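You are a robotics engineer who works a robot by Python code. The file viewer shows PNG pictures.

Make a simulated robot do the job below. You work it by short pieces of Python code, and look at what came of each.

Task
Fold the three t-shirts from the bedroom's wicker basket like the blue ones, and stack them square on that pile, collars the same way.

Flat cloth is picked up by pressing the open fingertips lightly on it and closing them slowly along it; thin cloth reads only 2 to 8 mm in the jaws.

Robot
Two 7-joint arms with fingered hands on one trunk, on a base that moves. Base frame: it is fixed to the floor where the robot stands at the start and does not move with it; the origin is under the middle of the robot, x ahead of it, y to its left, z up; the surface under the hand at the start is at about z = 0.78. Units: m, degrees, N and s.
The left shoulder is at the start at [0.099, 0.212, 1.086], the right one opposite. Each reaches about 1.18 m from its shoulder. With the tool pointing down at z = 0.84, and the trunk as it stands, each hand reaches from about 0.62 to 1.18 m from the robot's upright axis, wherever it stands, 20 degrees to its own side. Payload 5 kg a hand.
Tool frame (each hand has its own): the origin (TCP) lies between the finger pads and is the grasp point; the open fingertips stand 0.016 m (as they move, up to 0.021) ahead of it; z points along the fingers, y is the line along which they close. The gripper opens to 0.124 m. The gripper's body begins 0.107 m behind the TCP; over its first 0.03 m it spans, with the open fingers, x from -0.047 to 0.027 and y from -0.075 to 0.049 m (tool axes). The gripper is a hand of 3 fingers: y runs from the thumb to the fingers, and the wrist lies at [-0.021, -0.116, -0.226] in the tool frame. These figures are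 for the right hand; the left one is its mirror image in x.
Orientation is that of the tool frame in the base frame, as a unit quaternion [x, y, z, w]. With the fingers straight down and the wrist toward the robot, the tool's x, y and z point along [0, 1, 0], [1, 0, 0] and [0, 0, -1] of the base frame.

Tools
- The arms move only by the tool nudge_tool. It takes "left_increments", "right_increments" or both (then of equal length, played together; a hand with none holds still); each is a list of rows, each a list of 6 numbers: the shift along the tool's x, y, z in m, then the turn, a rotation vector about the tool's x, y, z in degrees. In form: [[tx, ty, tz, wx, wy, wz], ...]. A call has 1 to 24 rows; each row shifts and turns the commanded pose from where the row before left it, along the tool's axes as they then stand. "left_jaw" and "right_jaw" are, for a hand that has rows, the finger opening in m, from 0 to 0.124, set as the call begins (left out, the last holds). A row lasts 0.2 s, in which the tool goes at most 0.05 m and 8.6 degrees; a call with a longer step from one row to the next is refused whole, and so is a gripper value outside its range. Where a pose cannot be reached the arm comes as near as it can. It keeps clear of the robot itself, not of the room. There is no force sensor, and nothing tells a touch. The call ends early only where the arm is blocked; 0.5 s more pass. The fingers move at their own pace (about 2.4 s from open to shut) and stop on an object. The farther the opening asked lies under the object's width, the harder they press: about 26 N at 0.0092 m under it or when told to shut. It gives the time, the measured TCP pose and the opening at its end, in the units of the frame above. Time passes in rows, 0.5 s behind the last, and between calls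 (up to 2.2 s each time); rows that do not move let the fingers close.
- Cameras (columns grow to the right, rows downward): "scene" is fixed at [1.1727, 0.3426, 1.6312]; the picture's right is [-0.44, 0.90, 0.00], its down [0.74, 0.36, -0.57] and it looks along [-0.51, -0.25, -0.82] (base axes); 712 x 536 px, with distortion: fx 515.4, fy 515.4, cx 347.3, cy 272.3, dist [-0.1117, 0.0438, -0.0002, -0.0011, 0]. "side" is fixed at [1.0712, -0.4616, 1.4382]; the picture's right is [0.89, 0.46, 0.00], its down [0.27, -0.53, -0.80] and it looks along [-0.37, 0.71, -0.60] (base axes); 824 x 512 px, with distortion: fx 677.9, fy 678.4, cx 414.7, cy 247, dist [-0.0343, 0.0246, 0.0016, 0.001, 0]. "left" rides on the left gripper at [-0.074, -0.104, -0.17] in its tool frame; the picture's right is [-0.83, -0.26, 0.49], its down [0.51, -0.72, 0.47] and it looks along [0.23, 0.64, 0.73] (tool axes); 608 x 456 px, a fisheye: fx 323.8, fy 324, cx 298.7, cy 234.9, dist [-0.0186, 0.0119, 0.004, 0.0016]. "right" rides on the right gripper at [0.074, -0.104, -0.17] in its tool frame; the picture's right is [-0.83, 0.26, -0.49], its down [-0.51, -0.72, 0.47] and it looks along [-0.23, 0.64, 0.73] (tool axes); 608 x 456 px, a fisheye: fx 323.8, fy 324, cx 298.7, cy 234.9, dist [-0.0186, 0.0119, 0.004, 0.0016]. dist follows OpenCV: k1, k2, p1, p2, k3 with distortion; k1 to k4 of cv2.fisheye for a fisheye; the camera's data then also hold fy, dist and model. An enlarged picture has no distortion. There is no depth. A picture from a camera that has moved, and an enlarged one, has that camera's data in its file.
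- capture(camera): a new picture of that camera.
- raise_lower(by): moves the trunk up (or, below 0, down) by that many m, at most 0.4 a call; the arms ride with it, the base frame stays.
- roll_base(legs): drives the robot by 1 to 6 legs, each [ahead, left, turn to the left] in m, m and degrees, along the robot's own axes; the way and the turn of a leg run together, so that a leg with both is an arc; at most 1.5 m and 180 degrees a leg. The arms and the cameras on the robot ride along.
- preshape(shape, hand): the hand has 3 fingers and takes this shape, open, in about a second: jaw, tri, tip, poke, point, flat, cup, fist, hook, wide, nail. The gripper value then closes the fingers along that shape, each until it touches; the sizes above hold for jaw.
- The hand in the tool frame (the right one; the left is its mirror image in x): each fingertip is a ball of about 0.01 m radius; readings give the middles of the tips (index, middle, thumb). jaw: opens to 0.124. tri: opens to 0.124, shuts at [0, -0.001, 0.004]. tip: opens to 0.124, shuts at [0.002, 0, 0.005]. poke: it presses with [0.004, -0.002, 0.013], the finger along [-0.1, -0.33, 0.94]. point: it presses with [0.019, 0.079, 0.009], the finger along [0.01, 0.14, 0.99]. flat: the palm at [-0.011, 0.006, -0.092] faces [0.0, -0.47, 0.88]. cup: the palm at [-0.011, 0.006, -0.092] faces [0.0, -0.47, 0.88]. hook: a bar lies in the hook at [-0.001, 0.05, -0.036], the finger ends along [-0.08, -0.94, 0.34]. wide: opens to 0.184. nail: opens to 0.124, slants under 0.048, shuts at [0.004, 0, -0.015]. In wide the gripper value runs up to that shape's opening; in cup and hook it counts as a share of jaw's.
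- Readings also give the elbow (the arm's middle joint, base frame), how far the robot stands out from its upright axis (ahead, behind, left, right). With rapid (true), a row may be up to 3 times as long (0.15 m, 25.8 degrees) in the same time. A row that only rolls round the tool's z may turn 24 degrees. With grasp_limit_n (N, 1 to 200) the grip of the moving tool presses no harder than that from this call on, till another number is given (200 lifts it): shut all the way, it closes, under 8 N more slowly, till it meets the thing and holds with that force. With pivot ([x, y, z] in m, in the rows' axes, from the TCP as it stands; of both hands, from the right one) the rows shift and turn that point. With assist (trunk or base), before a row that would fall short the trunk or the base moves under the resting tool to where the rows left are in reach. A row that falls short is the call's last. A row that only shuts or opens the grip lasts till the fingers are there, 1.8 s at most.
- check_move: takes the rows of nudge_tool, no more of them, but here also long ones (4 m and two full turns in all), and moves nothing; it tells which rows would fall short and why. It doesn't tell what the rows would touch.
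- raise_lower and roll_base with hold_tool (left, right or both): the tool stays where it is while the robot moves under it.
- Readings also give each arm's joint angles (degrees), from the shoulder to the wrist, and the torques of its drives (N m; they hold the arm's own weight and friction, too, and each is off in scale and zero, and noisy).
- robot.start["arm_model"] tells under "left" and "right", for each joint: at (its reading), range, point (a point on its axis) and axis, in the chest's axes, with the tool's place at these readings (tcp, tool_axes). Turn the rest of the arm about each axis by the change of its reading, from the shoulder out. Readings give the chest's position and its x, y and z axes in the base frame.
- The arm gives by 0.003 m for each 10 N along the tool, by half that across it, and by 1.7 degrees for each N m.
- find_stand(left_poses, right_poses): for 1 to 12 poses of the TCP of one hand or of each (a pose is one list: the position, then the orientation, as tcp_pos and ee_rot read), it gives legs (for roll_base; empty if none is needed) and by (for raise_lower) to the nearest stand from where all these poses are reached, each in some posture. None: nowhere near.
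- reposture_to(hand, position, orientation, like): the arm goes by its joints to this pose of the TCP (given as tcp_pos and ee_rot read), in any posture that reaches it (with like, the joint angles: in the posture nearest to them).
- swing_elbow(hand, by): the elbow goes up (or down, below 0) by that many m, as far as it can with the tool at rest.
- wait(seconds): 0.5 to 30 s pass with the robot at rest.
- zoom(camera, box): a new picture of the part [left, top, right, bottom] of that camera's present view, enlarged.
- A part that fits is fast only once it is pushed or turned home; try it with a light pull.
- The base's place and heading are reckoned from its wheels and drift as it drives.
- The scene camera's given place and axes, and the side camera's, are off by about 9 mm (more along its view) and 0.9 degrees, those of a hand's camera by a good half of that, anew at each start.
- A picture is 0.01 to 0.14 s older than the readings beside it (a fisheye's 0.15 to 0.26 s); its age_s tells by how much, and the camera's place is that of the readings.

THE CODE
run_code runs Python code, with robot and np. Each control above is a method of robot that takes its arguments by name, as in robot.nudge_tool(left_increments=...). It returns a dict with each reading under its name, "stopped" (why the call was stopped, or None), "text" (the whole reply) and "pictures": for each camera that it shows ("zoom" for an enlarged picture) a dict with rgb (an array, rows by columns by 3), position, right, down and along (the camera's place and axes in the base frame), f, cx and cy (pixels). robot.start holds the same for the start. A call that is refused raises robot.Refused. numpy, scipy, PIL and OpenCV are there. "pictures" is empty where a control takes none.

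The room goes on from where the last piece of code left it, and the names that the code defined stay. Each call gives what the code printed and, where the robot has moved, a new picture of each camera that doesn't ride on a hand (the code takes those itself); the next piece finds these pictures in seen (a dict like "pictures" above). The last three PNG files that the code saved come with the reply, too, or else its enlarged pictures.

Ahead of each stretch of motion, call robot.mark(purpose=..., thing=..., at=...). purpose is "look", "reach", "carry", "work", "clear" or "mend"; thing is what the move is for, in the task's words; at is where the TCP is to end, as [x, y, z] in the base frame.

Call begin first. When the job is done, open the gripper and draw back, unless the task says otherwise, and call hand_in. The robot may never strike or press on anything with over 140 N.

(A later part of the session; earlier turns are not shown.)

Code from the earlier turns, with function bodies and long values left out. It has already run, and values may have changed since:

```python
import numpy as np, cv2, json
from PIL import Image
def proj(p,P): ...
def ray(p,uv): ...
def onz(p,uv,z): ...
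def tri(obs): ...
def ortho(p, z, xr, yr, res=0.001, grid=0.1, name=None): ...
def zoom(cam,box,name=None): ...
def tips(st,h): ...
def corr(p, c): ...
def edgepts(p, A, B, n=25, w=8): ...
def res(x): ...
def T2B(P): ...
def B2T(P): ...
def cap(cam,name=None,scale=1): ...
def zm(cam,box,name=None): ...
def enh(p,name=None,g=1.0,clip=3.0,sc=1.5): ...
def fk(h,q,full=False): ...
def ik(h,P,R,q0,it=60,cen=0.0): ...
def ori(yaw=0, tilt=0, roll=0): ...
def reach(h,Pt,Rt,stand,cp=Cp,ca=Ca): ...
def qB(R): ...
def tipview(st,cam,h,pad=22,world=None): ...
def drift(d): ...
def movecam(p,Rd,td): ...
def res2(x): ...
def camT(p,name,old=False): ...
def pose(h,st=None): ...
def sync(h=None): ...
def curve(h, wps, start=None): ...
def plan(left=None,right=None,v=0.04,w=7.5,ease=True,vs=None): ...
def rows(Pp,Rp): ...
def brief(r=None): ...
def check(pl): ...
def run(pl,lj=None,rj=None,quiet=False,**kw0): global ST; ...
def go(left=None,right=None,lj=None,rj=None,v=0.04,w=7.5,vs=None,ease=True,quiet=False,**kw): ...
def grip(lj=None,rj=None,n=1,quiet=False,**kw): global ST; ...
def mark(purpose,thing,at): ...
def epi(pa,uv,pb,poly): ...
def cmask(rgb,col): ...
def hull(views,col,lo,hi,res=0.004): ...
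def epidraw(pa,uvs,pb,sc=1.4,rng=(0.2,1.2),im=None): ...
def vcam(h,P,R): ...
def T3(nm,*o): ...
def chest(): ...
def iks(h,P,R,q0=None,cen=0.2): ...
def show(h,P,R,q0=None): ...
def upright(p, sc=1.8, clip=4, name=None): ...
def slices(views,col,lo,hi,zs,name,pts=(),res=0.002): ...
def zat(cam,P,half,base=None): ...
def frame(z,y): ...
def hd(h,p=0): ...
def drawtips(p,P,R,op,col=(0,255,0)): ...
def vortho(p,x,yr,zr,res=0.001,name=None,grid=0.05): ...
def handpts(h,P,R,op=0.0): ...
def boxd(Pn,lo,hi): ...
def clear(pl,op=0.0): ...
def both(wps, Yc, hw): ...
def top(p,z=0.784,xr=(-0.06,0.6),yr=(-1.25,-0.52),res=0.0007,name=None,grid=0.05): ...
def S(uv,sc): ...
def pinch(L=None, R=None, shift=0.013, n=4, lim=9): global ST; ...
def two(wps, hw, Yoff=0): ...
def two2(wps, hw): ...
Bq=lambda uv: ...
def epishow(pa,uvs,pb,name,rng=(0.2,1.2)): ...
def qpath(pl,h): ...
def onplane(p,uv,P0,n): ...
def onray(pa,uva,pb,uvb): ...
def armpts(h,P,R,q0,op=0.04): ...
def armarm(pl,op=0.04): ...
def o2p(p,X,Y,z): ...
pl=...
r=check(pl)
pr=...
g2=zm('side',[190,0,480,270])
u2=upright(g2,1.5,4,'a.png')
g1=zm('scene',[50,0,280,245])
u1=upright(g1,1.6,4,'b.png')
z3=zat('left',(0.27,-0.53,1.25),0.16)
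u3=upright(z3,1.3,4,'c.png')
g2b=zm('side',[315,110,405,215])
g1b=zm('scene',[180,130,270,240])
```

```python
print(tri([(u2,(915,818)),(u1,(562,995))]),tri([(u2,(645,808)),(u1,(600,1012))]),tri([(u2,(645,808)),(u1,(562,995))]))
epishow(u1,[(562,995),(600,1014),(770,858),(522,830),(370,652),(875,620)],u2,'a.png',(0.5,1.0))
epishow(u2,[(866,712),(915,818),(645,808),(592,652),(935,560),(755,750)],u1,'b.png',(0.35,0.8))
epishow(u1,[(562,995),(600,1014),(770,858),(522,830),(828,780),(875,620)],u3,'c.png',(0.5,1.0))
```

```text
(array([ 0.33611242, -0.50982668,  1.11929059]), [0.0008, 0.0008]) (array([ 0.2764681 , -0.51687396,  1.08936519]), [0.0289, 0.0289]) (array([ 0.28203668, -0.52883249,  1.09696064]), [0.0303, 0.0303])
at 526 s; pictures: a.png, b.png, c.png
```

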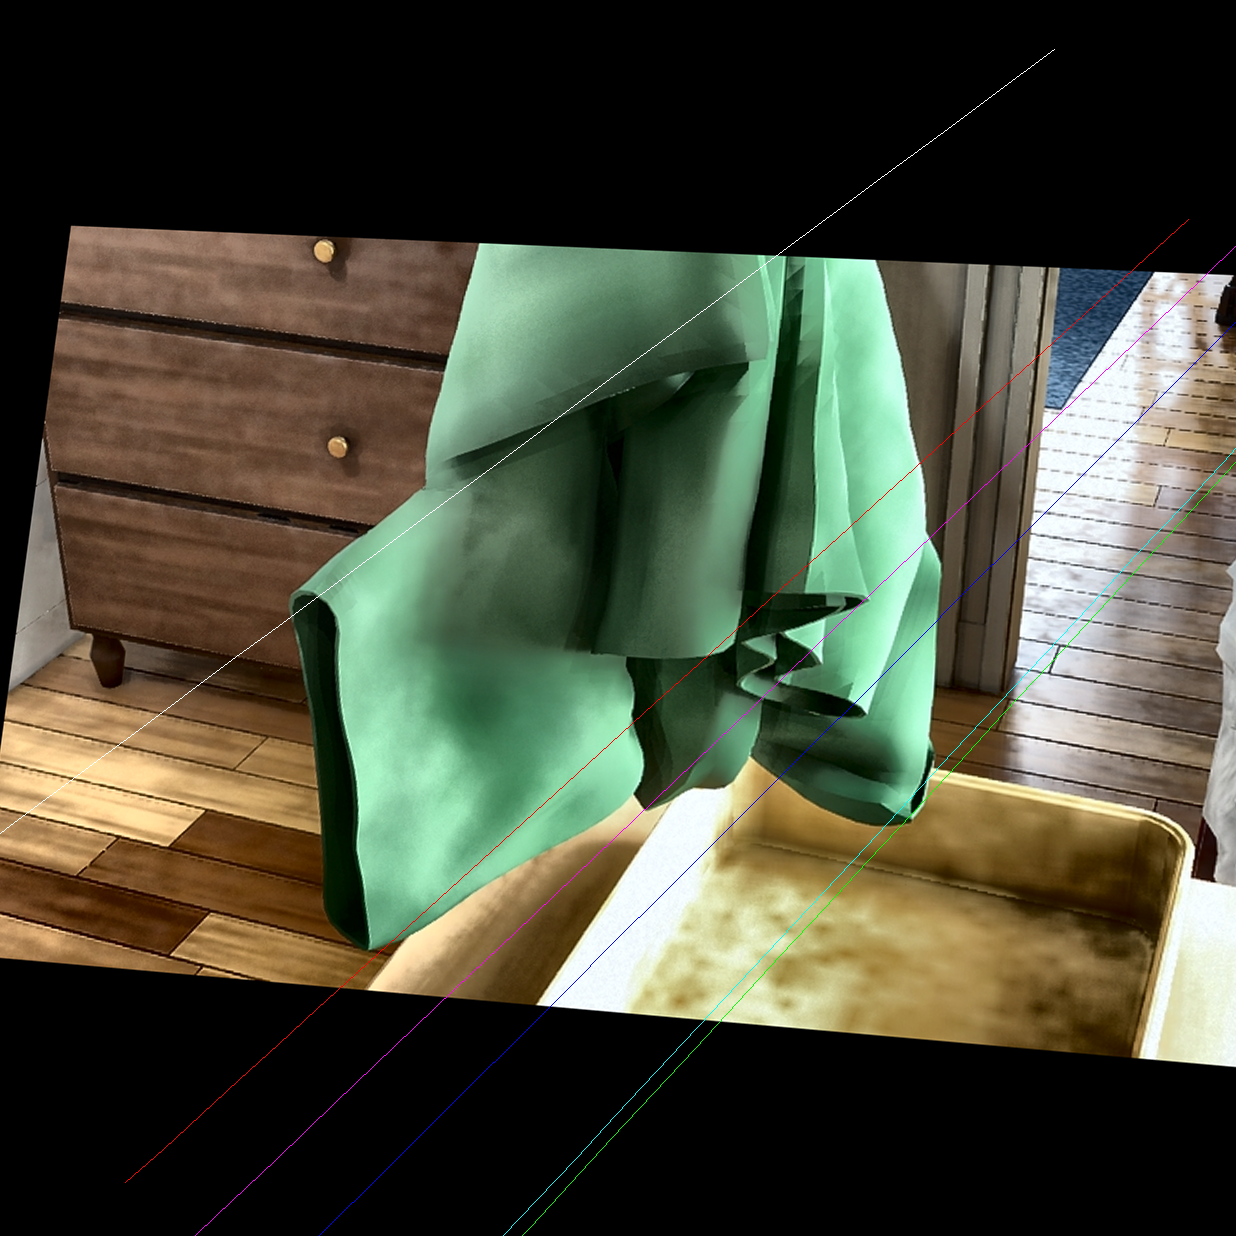

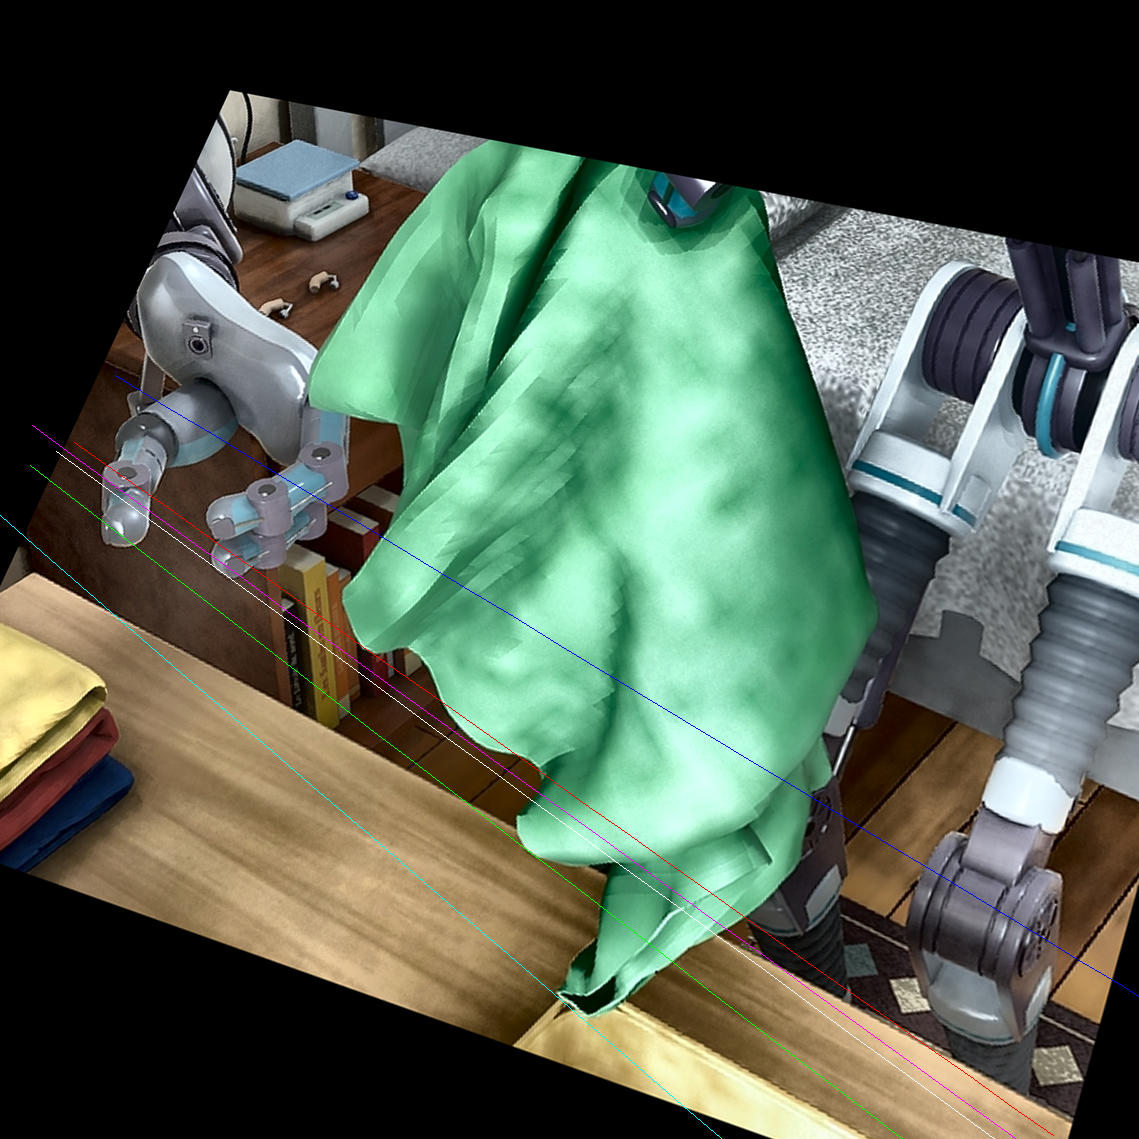

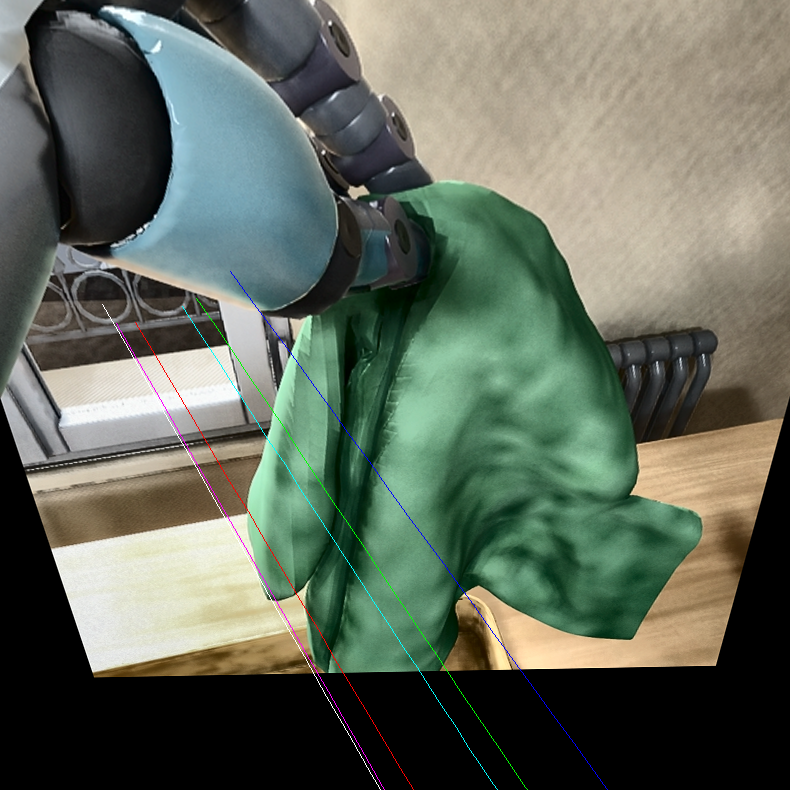

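```python
print('C2',tri([(u2,(866,712)),(u1,(522,830))]))
print('hem fold',tri([(u2,(866,598)),(u1,(370,652))]),tri([(u2,(866,598)),(u1,(480,745))]))
def camat(h,p,P,R):
    P0,R0=pose(h); D=R*R0.inv(); q=dict(p); q['position']=np.array(P)+D.apply(p['position']-P0)
    for k in ('right','down','along'): q[k]=D.apply(p[k])
    return q
pts=np.array([(0.24,-0.52,1.10),(0.275,-0.60,1.205),(0.335,-0.53,1.19),(0.22,-0.65,1.138),(0.336,-0.51,1.119),(0.27,-0.52,1.39)])
im=pr['rgb'].copy(); cols=[(255,0,0),(0,255,0),(0,128,255),(255,255,0),(255,0,255)]
cands=[((0.22,-0.74,1.13),frame(hd(15,40),hd(105))),((0.25,-0.72,1.10),frame(hd(10,55),hd(100))),((0.20,-0.70,1.08),frame(hd(35,55),hd(120))),((0.24,-0.70,1.10),frame(hd(45,50),hd(135))),((0.2,-0.76,1.15),frame(hd(40,35),hd(130)))]
for c,(P,R) in zip(cols,cands):
    q=camat('right',pr,P,R); uv=proj(q,pts); print(q['position'].round(2),end=' '); show('right',P,R)
    for i,u in enumerate(uv): cv2.putText(im,'NABSTH'[i],tuple(int(x) for x in u),0,0.5,c,2)
Image.fromarray(cv2.resize(im,None,fx=1.6,fy=1.6)).save('a.png')
```

```text
C2 (array([ 0.32414088, -0.53608391,  1.16873052]), [0.002, 0.002])
hem fold (array([ 0.33529229, -0.58619032,  1.22843848]), [0.0001, 0.0001]) (array([ 0.32757391, -0.54664159,  1.20669167]), [0.002, 0.002])
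[ 0.17 -0.86  0.96] right [ 0.22 -0.74  1.13] e=0.0001 [  63   40  -49  118   46   15 -108] el [-0.19 -1.25  0.9 ] wr [ 0.07 -0.9   1.  ]
[ 0.23 -0.83  0.92] right [ 0.25 -0.72  1.1 ] e=0.0000 [  65   33  -54  104   34   33 -113] el [-0.16 -1.2   0.88] wr [ 0.13 -0.86  0.93]
[ 0.23 -0.81  0.9 ] right [ 0.2  -0.7   1.08] e=0.0996 [  45  -23   13  113   94  -86 -172] el [-0.26 -0.78  0.79] wr [ 0.1  -0.92  0.99]
[ 0.28 -0.81  0.92] right [ 0.24 -0.7   1.1 ] e=0.0543 [  54  -23   18   99  100  -94 -172] el [-0.2  -0.78  0.82] wr [ 0.19 -0.92  0.98]
[ 0.19 -0.9   0.99] right [ 0.2  -0.76  1.15] e=0.0000 [  49   -2    3  113  106  -71 -165] el [-0.23 -0.95  0.77] wr [ 0.12 -0.98  1.04]
at 526 s; pictures: a.png
```

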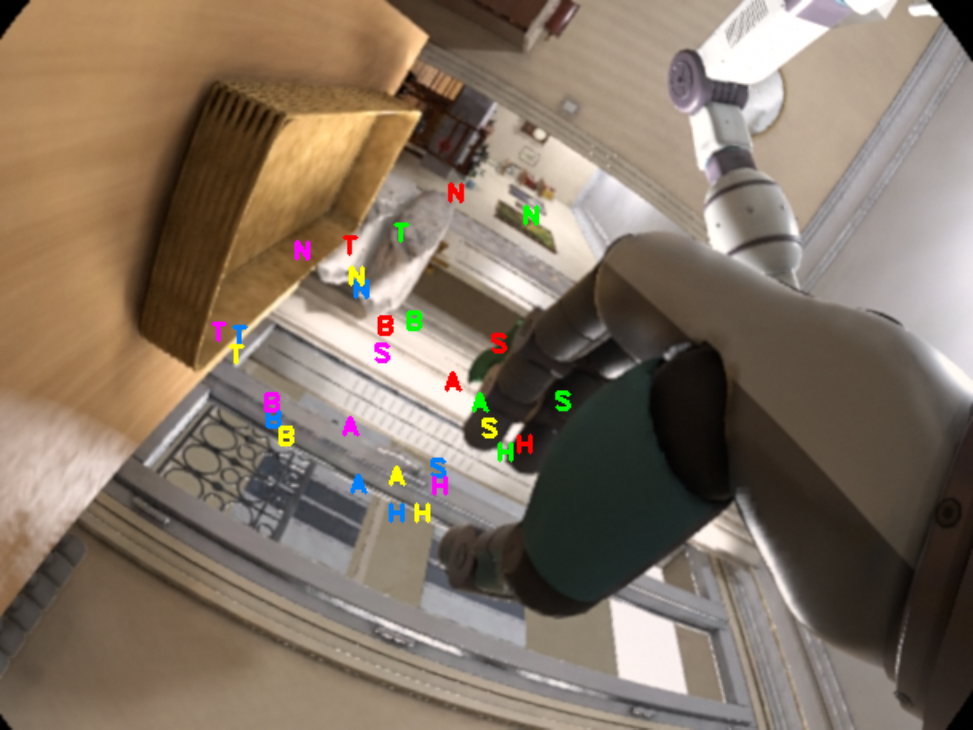

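```python
Rp=frame(hd(14,38),hd(104))
pl=plan(right=[((0.21,-0.775,1.125),Rp)],v=0.03,w=6); r=check(pl); clear(pl,0.035); qpath(pl,'right')
mark('reach','green t-shirt hem corner',(0.21,-0.775,1.125)); run(pl)
pr=cap('right'); ur=upright(pr,1.6,3,'a.png')
z1=zat('right',(0.27,-0.55,1.16),0.14); ub=upright(z1,1.6,5,'b.png')
```

```text
check: every row is in reach
right fingertips at the last pose, as now bent (base frame): [[0.8, -0.261, 1.123], [0.787, -0.268, 1.142], [0.819, -0.313, 1.128]]
right clear: basket 0.207@9 table 0.157 pile 0.073 arm 0.139 ikerr 0.000 end q [  68   48  -56  121   64   21 -121]
[[  67   66  -45  130   97  -12 -113  -27 -139  105    0]
 [  64   61  -46  129   87   -2 -116  -25 -136  101    0]
 [  66   54  -52  126   74   12 -120  -22 -133   98    0]
 [  68   48  -56  121   64   21 -121  -19 -130   96    0]]
t=528.1 stop=None
 left p=[ 0.2685 -0.5207  1.3981] err=[-1.5 -0.7 -1.9] 0.5deg open=0.0000 q=[124  64 -58 110  75 -53  62] el=[-0.19 -0.12  1.23]
 right p=[ 0.2064 -0.7743  1.1271] err=[-3.6  0.7  2.1] 0.1deg open=0.0361 q=[  63   46  -48  122   56   16 -115] el=[-0.21 -1.28  0.92]
at 528 s; pictures: scene, side, a.png, b.png
```

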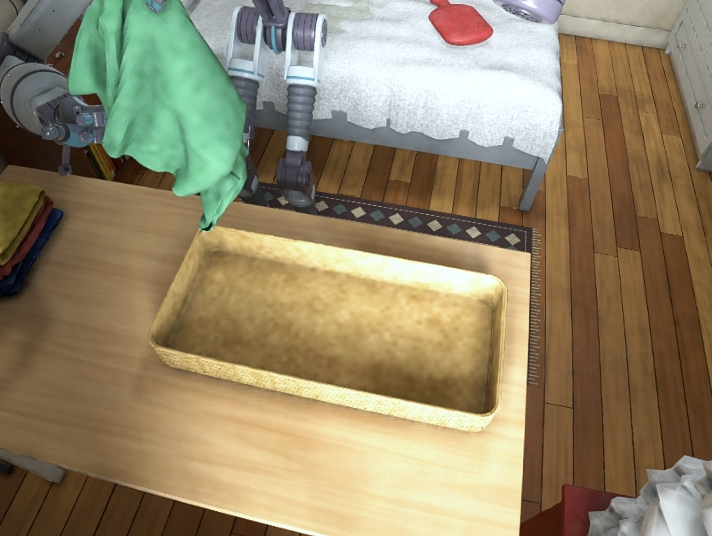

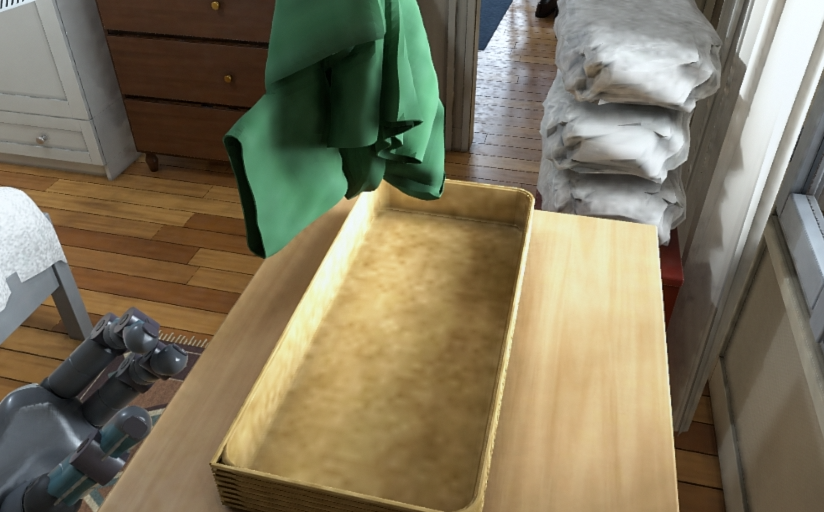

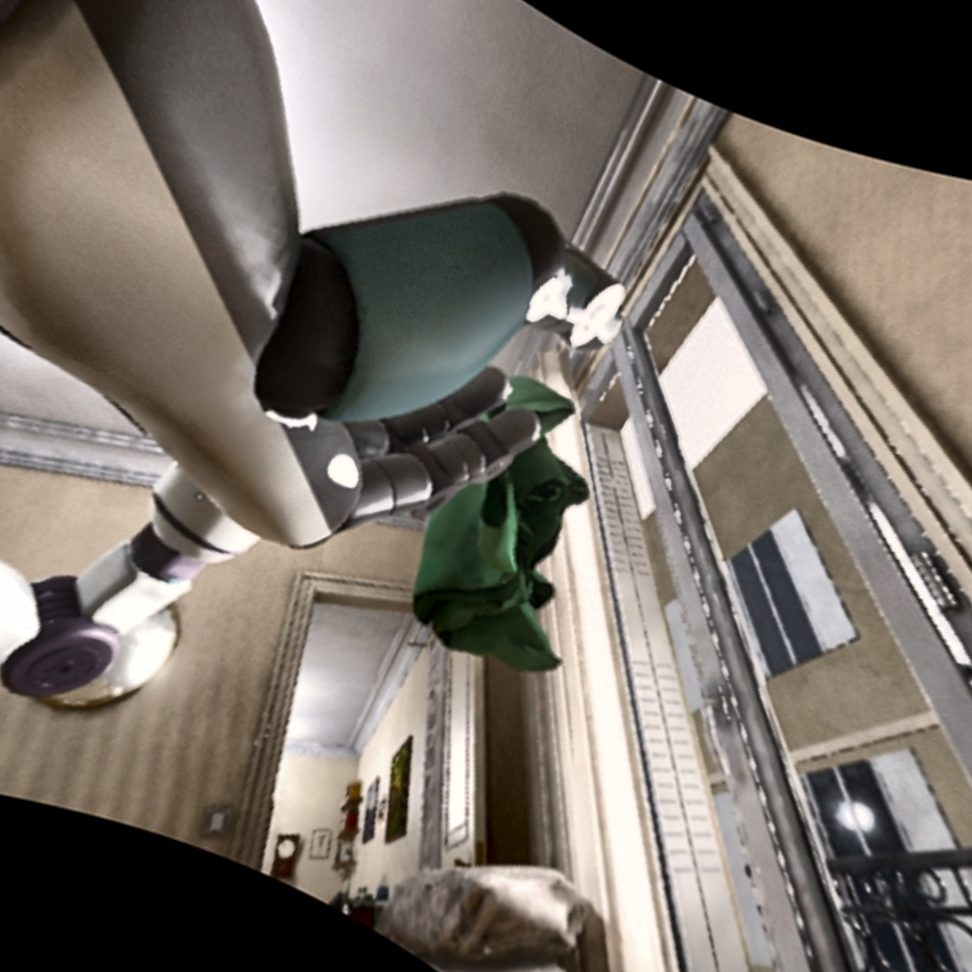

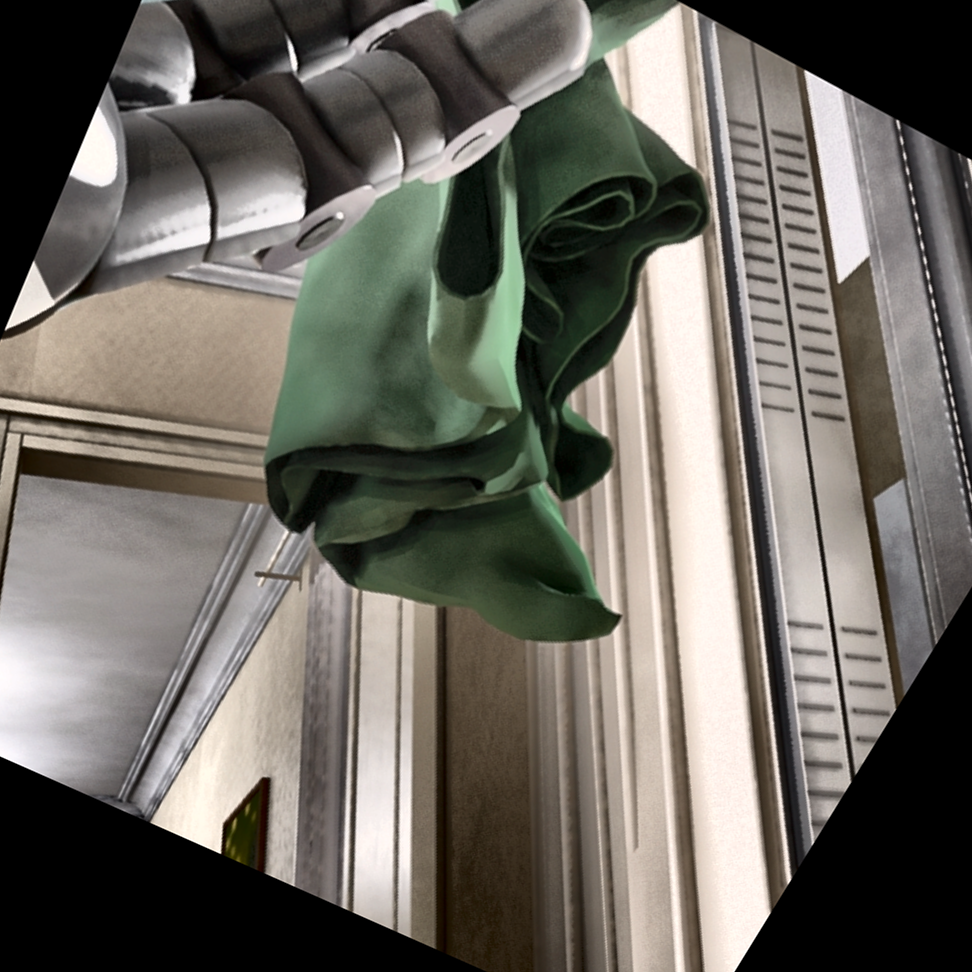

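```python
def zdir(cam,u,uv,half):
    # zoom around the point seen at uv in the view u
    d=ray(u,uv)[0]; return zat(cam,u['position']+d*0.42,half)
def gam(p,g=0.55):
    q=dict(p); q['rgb']=(255*(p['rgb']/255.0)**g).astype(np.uint8); return q
z=zdir('right',ub,(420,490),0.065); un=upright(gam(z),1.9,6,'a.png')
z=zdir('right',ub,(590,320),0.075); uh=upright(gam(z),1.9,6,'b.png')
```

```text
at 528 s; pictures: a.png, b.png
```

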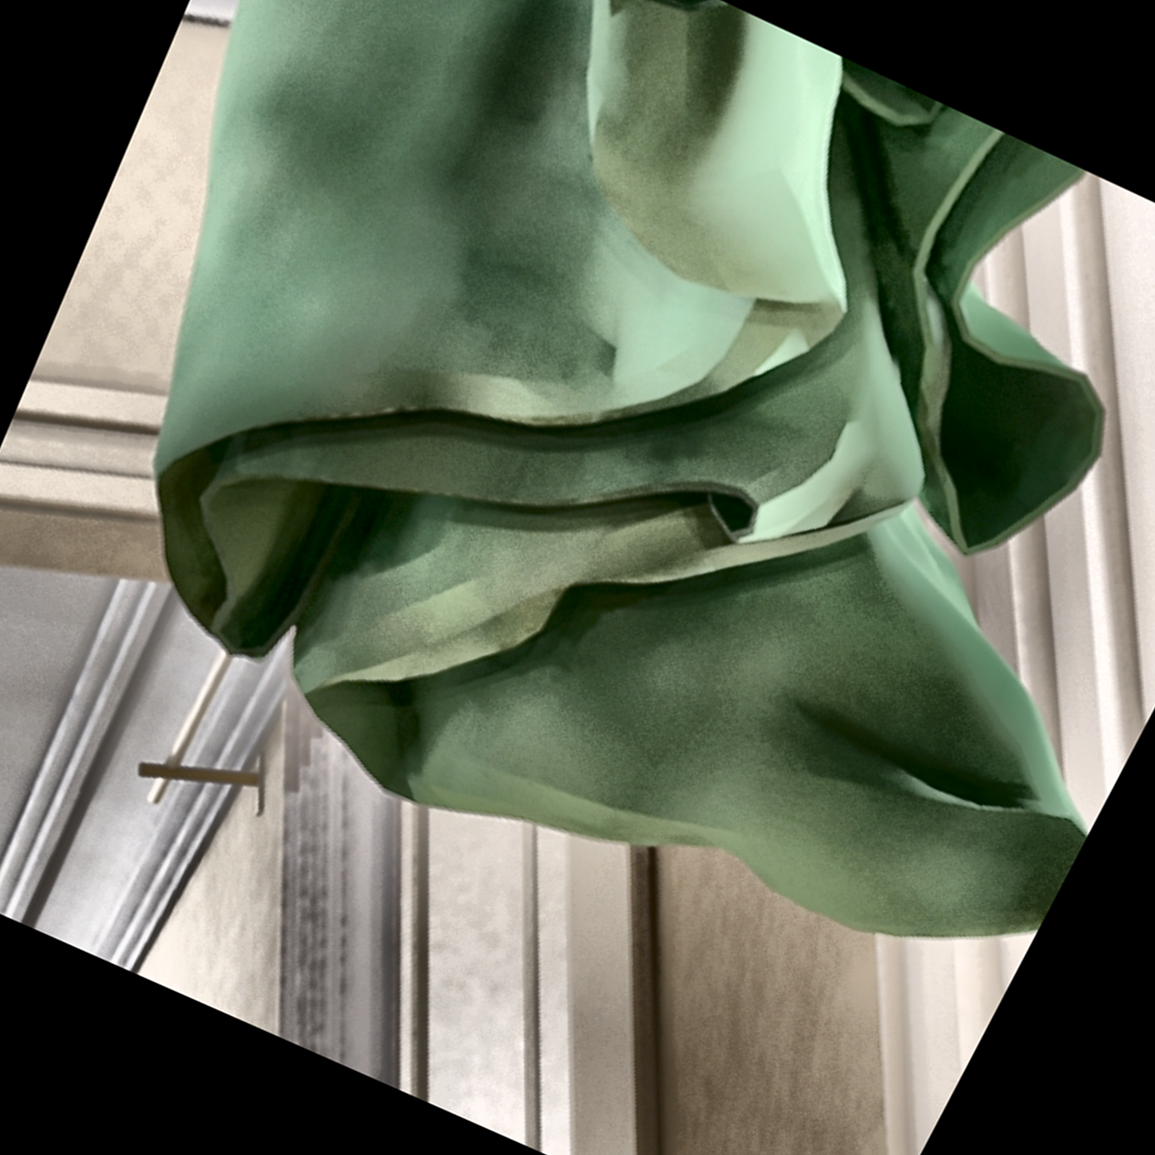

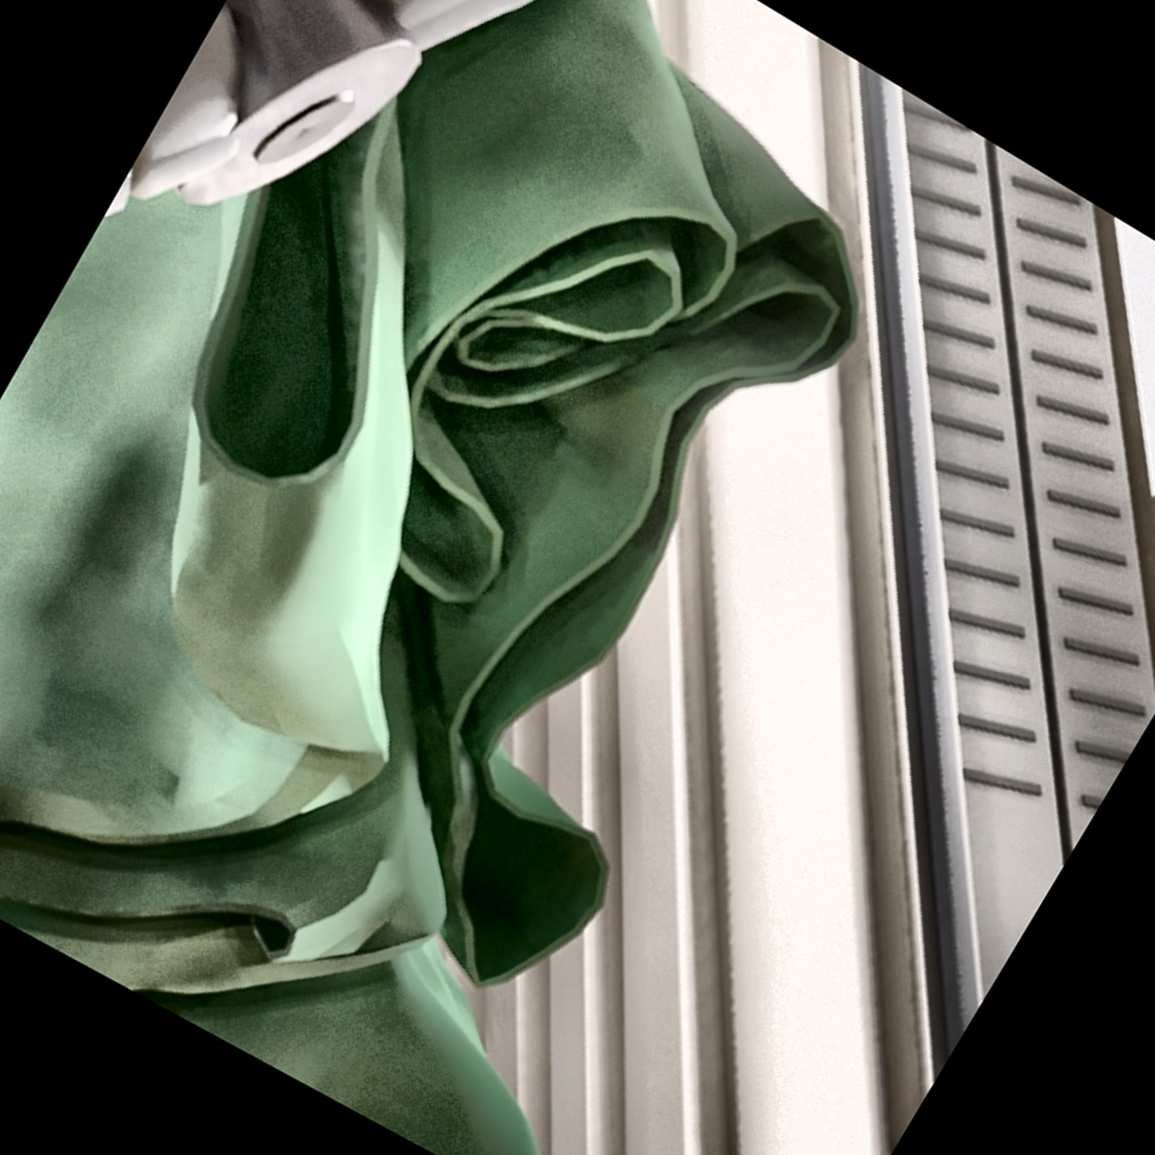

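```python
g2b=zm('side',[315,110,405,215]); s2=upright(gam(g2b,0.7),1.6,6)
g1b=zm('scene',[180,110,280,240]); s1=upright(g1b,1.6,5)
pts=[(750,530),(920,490),(235,655),(160,470),(310,690),(840,310)]
epishow(un,pts,s2,'a.png',(0.25,0.65)); epishow(un,pts,s1,'b.png',(0.25,0.65))
z3=zat('left',(0.25,-0.51,1.17),0.12); u3=upright(gam(z3,0.7),1.5,5); epishow(un,pts,u3,'c.png',(0.25,0.65))
```

```text
at 528 s; pictures: a.png, b.png, c.png
```

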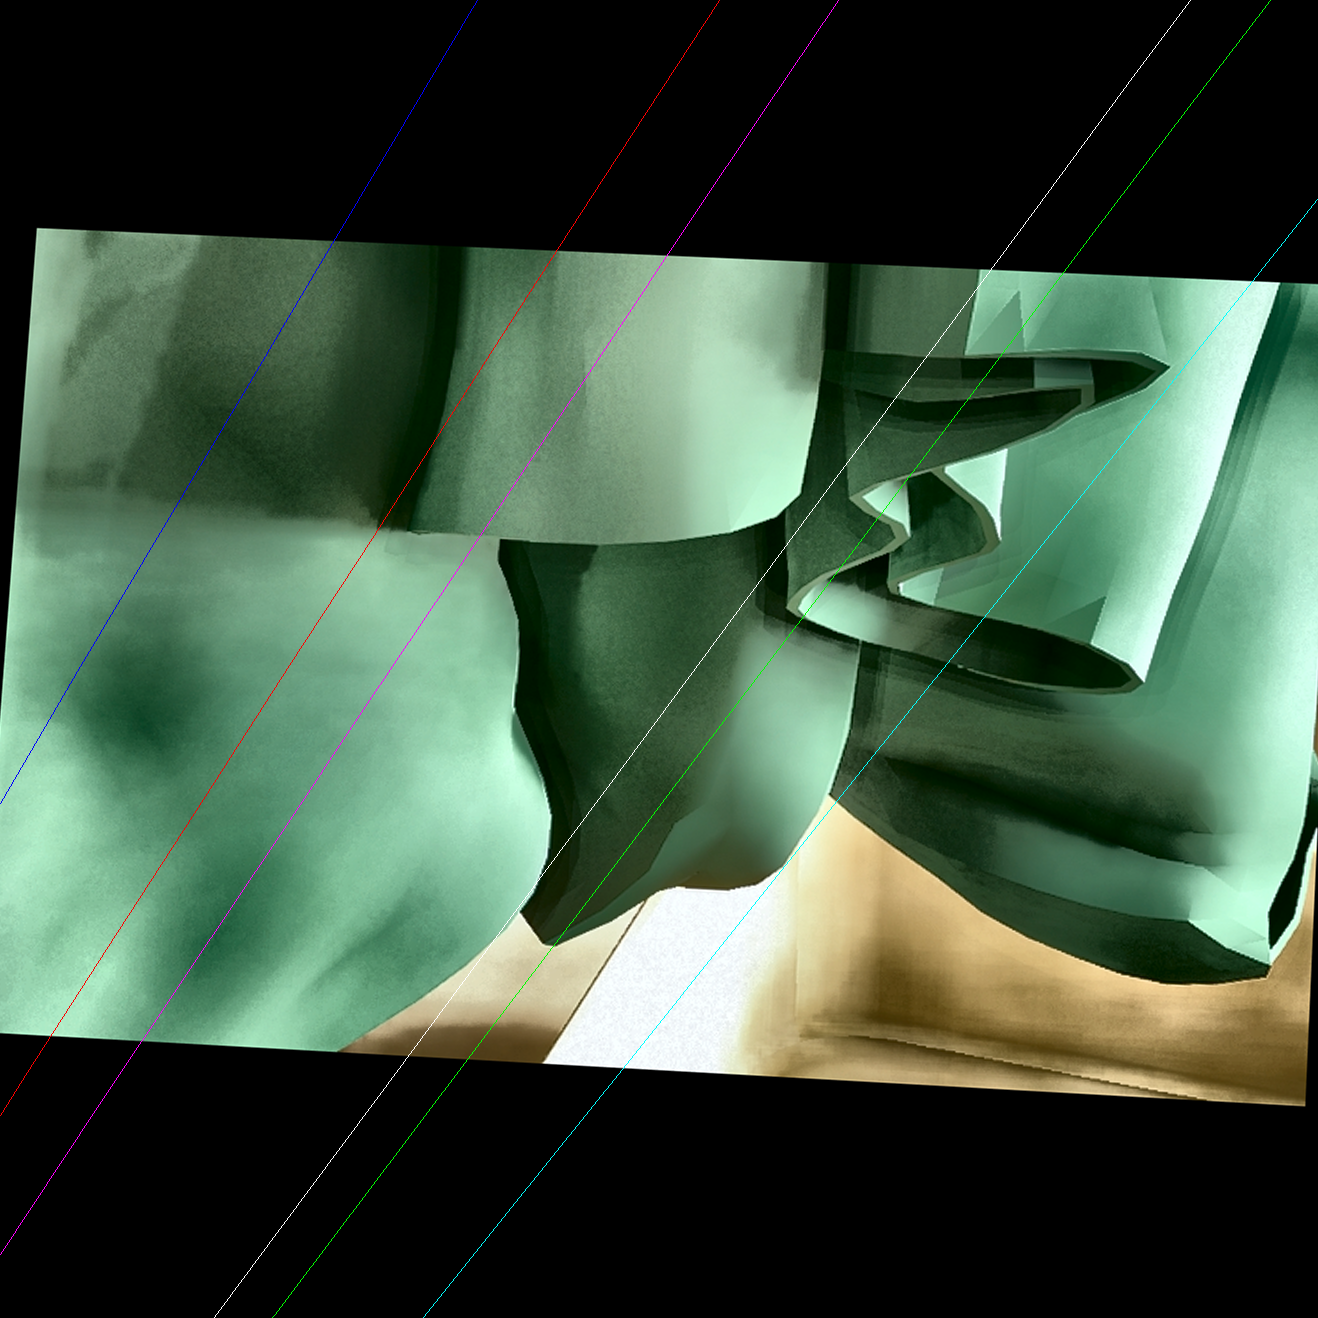

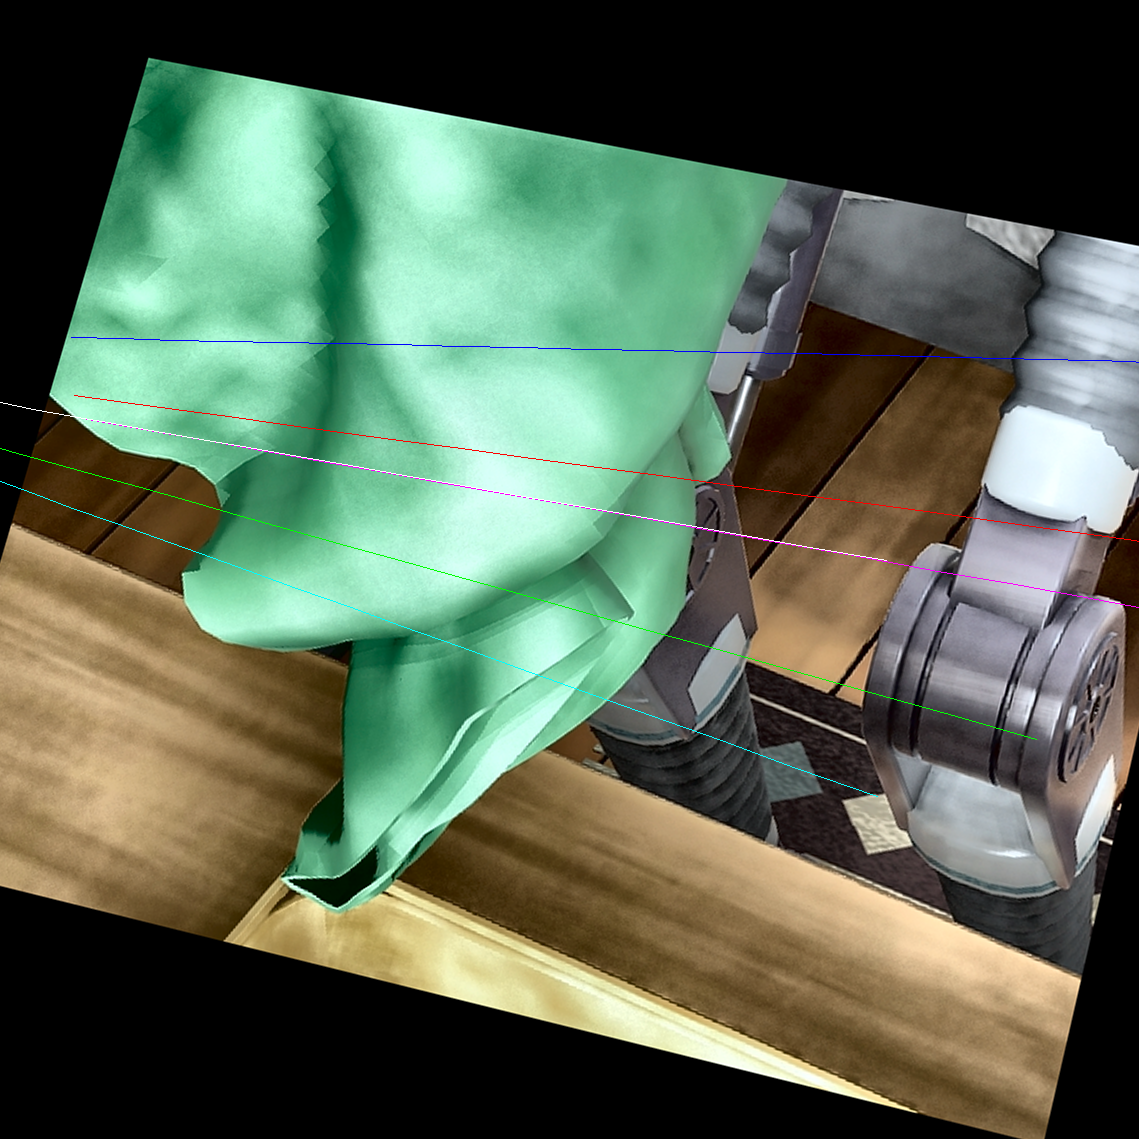

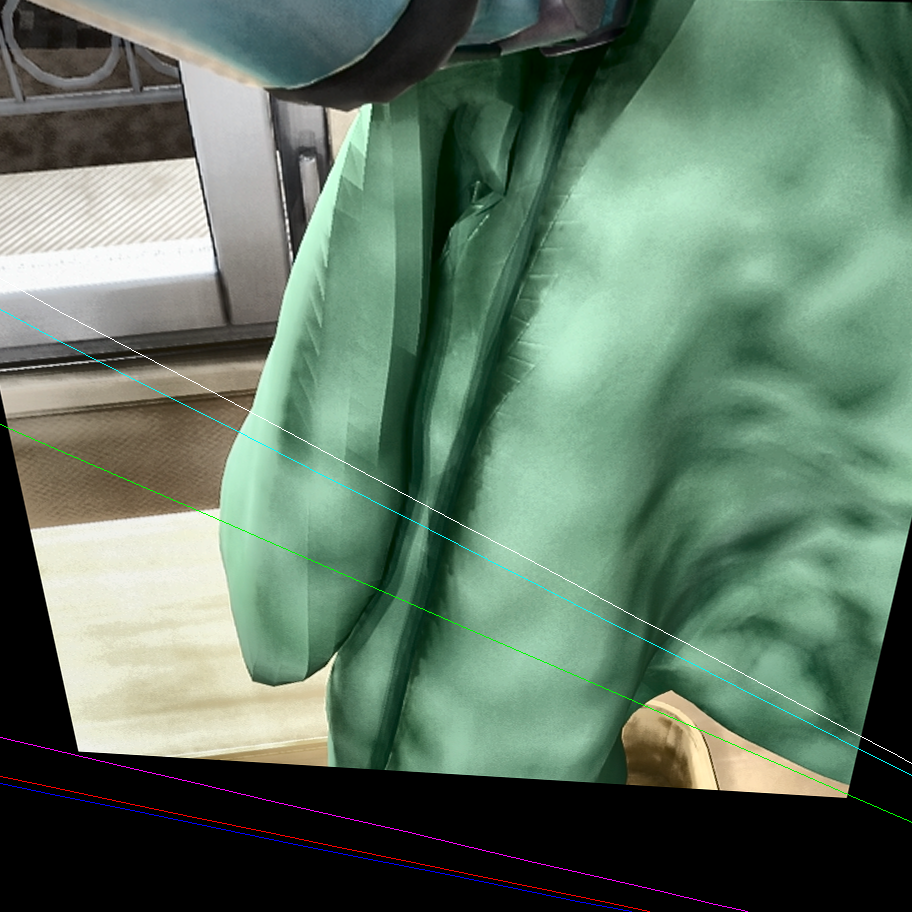

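```python
print('N2',tri([(un,(745,535)),(s2,(552,943))]))
print('fold1',tri([(un,(840,310)),(s2,(525,905))]))
print('fold2 far',tri([(un,(235,655)),(s1,(702,481))]))
print('fold4',tri([(un,(310,690)),(s1,(688,590))]),tri([(un,(400,795)),(s1,(688,595))]))
print('fold3',tri([(un,(915,495)),(s2,(770,878))]))
print(un['position'])
for uv in [(700,385),(560,420),(420,410),(250,435),(160,470),(170,570),(235,655),(290,620),(350,500),(205,490),(220,610),(330,480),(560,505),(740,490)]:
    d=ray(un,uv)[0]; o=un['position']
    print(uv,[ (o+d*((Y-o[1])/d[1])).round(3).tolist() for Y in (-0.56,-0.52,-0.48)])
```

```text
N2 (array([ 0.2674395 , -0.55638954,  1.13460124]), [0.0001, 0.0001])
fold1 (array([ 0.27209009, -0.57732316,  1.15323019]), [0.0002, 0.0002])
fold2 far (array([ 0.22326873, -0.48027   ,  1.14634849]), [0.0, 0.0])
fold4 (array([ 0.23889778, -0.47334961,  1.14069892]), [0.0062, 0.0062]) (array([ 0.24642563, -0.4711261 ,  1.13478484]), [0.0025, 0.0025])
fold3 (array([ 0.29025065, -0.55227634,  1.14492292]), [0.0001, 0.0001])
[ 0.14687023 -0.89619129  0.96010766]
(700, 385) [[0.261, -0.56, 1.151], [0.275, -0.52, 1.174], [0.288, -0.48, 1.197]]
(560, 420) [[0.244, -0.56, 1.144], [0.256, -0.52, 1.166], [0.268, -0.48, 1.188]]
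(420, 410) [[0.228, -0.56, 1.143], [0.238, -0.52, 1.165], [0.248, -0.48, 1.186]]
(250, 435) [[0.209, -0.56, 1.137], [0.217, -0.52, 1.158], [0.224, -0.48, 1.179]]
(160, 470) [[0.2, -0.56, 1.131], [0.206, -0.52, 1.152], [0.212, -0.48, 1.172]]
(170, 570) [[0.201, -0.56, 1.12], [0.208, -0.52, 1.139], [0.214, -0.48, 1.158]]
(235, 655) [[0.209, -0.56, 1.111], [0.216, -0.52, 1.129], [0.223, -0.48, 1.146]]
(290, 620) [[0.214, -0.56, 1.115], [0.222, -0.52, 1.134], [0.23, -0.48, 1.152]]
(350, 500) [[0.221, -0.56, 1.131], [0.229, -0.52, 1.151], [0.238, -0.48, 1.171]]
(205, 490) [[0.205, -0.56, 1.13], [0.211, -0.52, 1.15], [0.218, -0.48, 1.17]]
(220, 610) [[0.207, -0.56, 1.116], [0.214, -0.52, 1.134], [0.221, -0.48, 1.153]]
(330, 480) [[0.218, -0.56, 1.133], [0.227, -0.52, 1.153], [0.235, -0.48, 1.174]]
(560, 505) [[0.244, -0.56, 1.133], [0.256, -0.52, 1.154], [0.268, -0.48, 1.175]]
(740, 490) [[0.266, -0.56, 1.138], [0.28, -0.52, 1.16], [0.294, -0.48, 1.181]]
at 528 s; pictures: none, as the robot has not moved
```

```python
pts=[(460,740),(478,985),(607,875),(490,790),(600,660),(855,330)]
epishow(uh,pts,s2,'a.png',(0.25,0.65))
g1=zm('scene',[70,60,270,240]); s3=upright(g1,1.7,5); epishow(uh,pts,s3,'b.png',(0.25,0.65))
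```

```text
at 528 s; pictures: a.png, b.png
```

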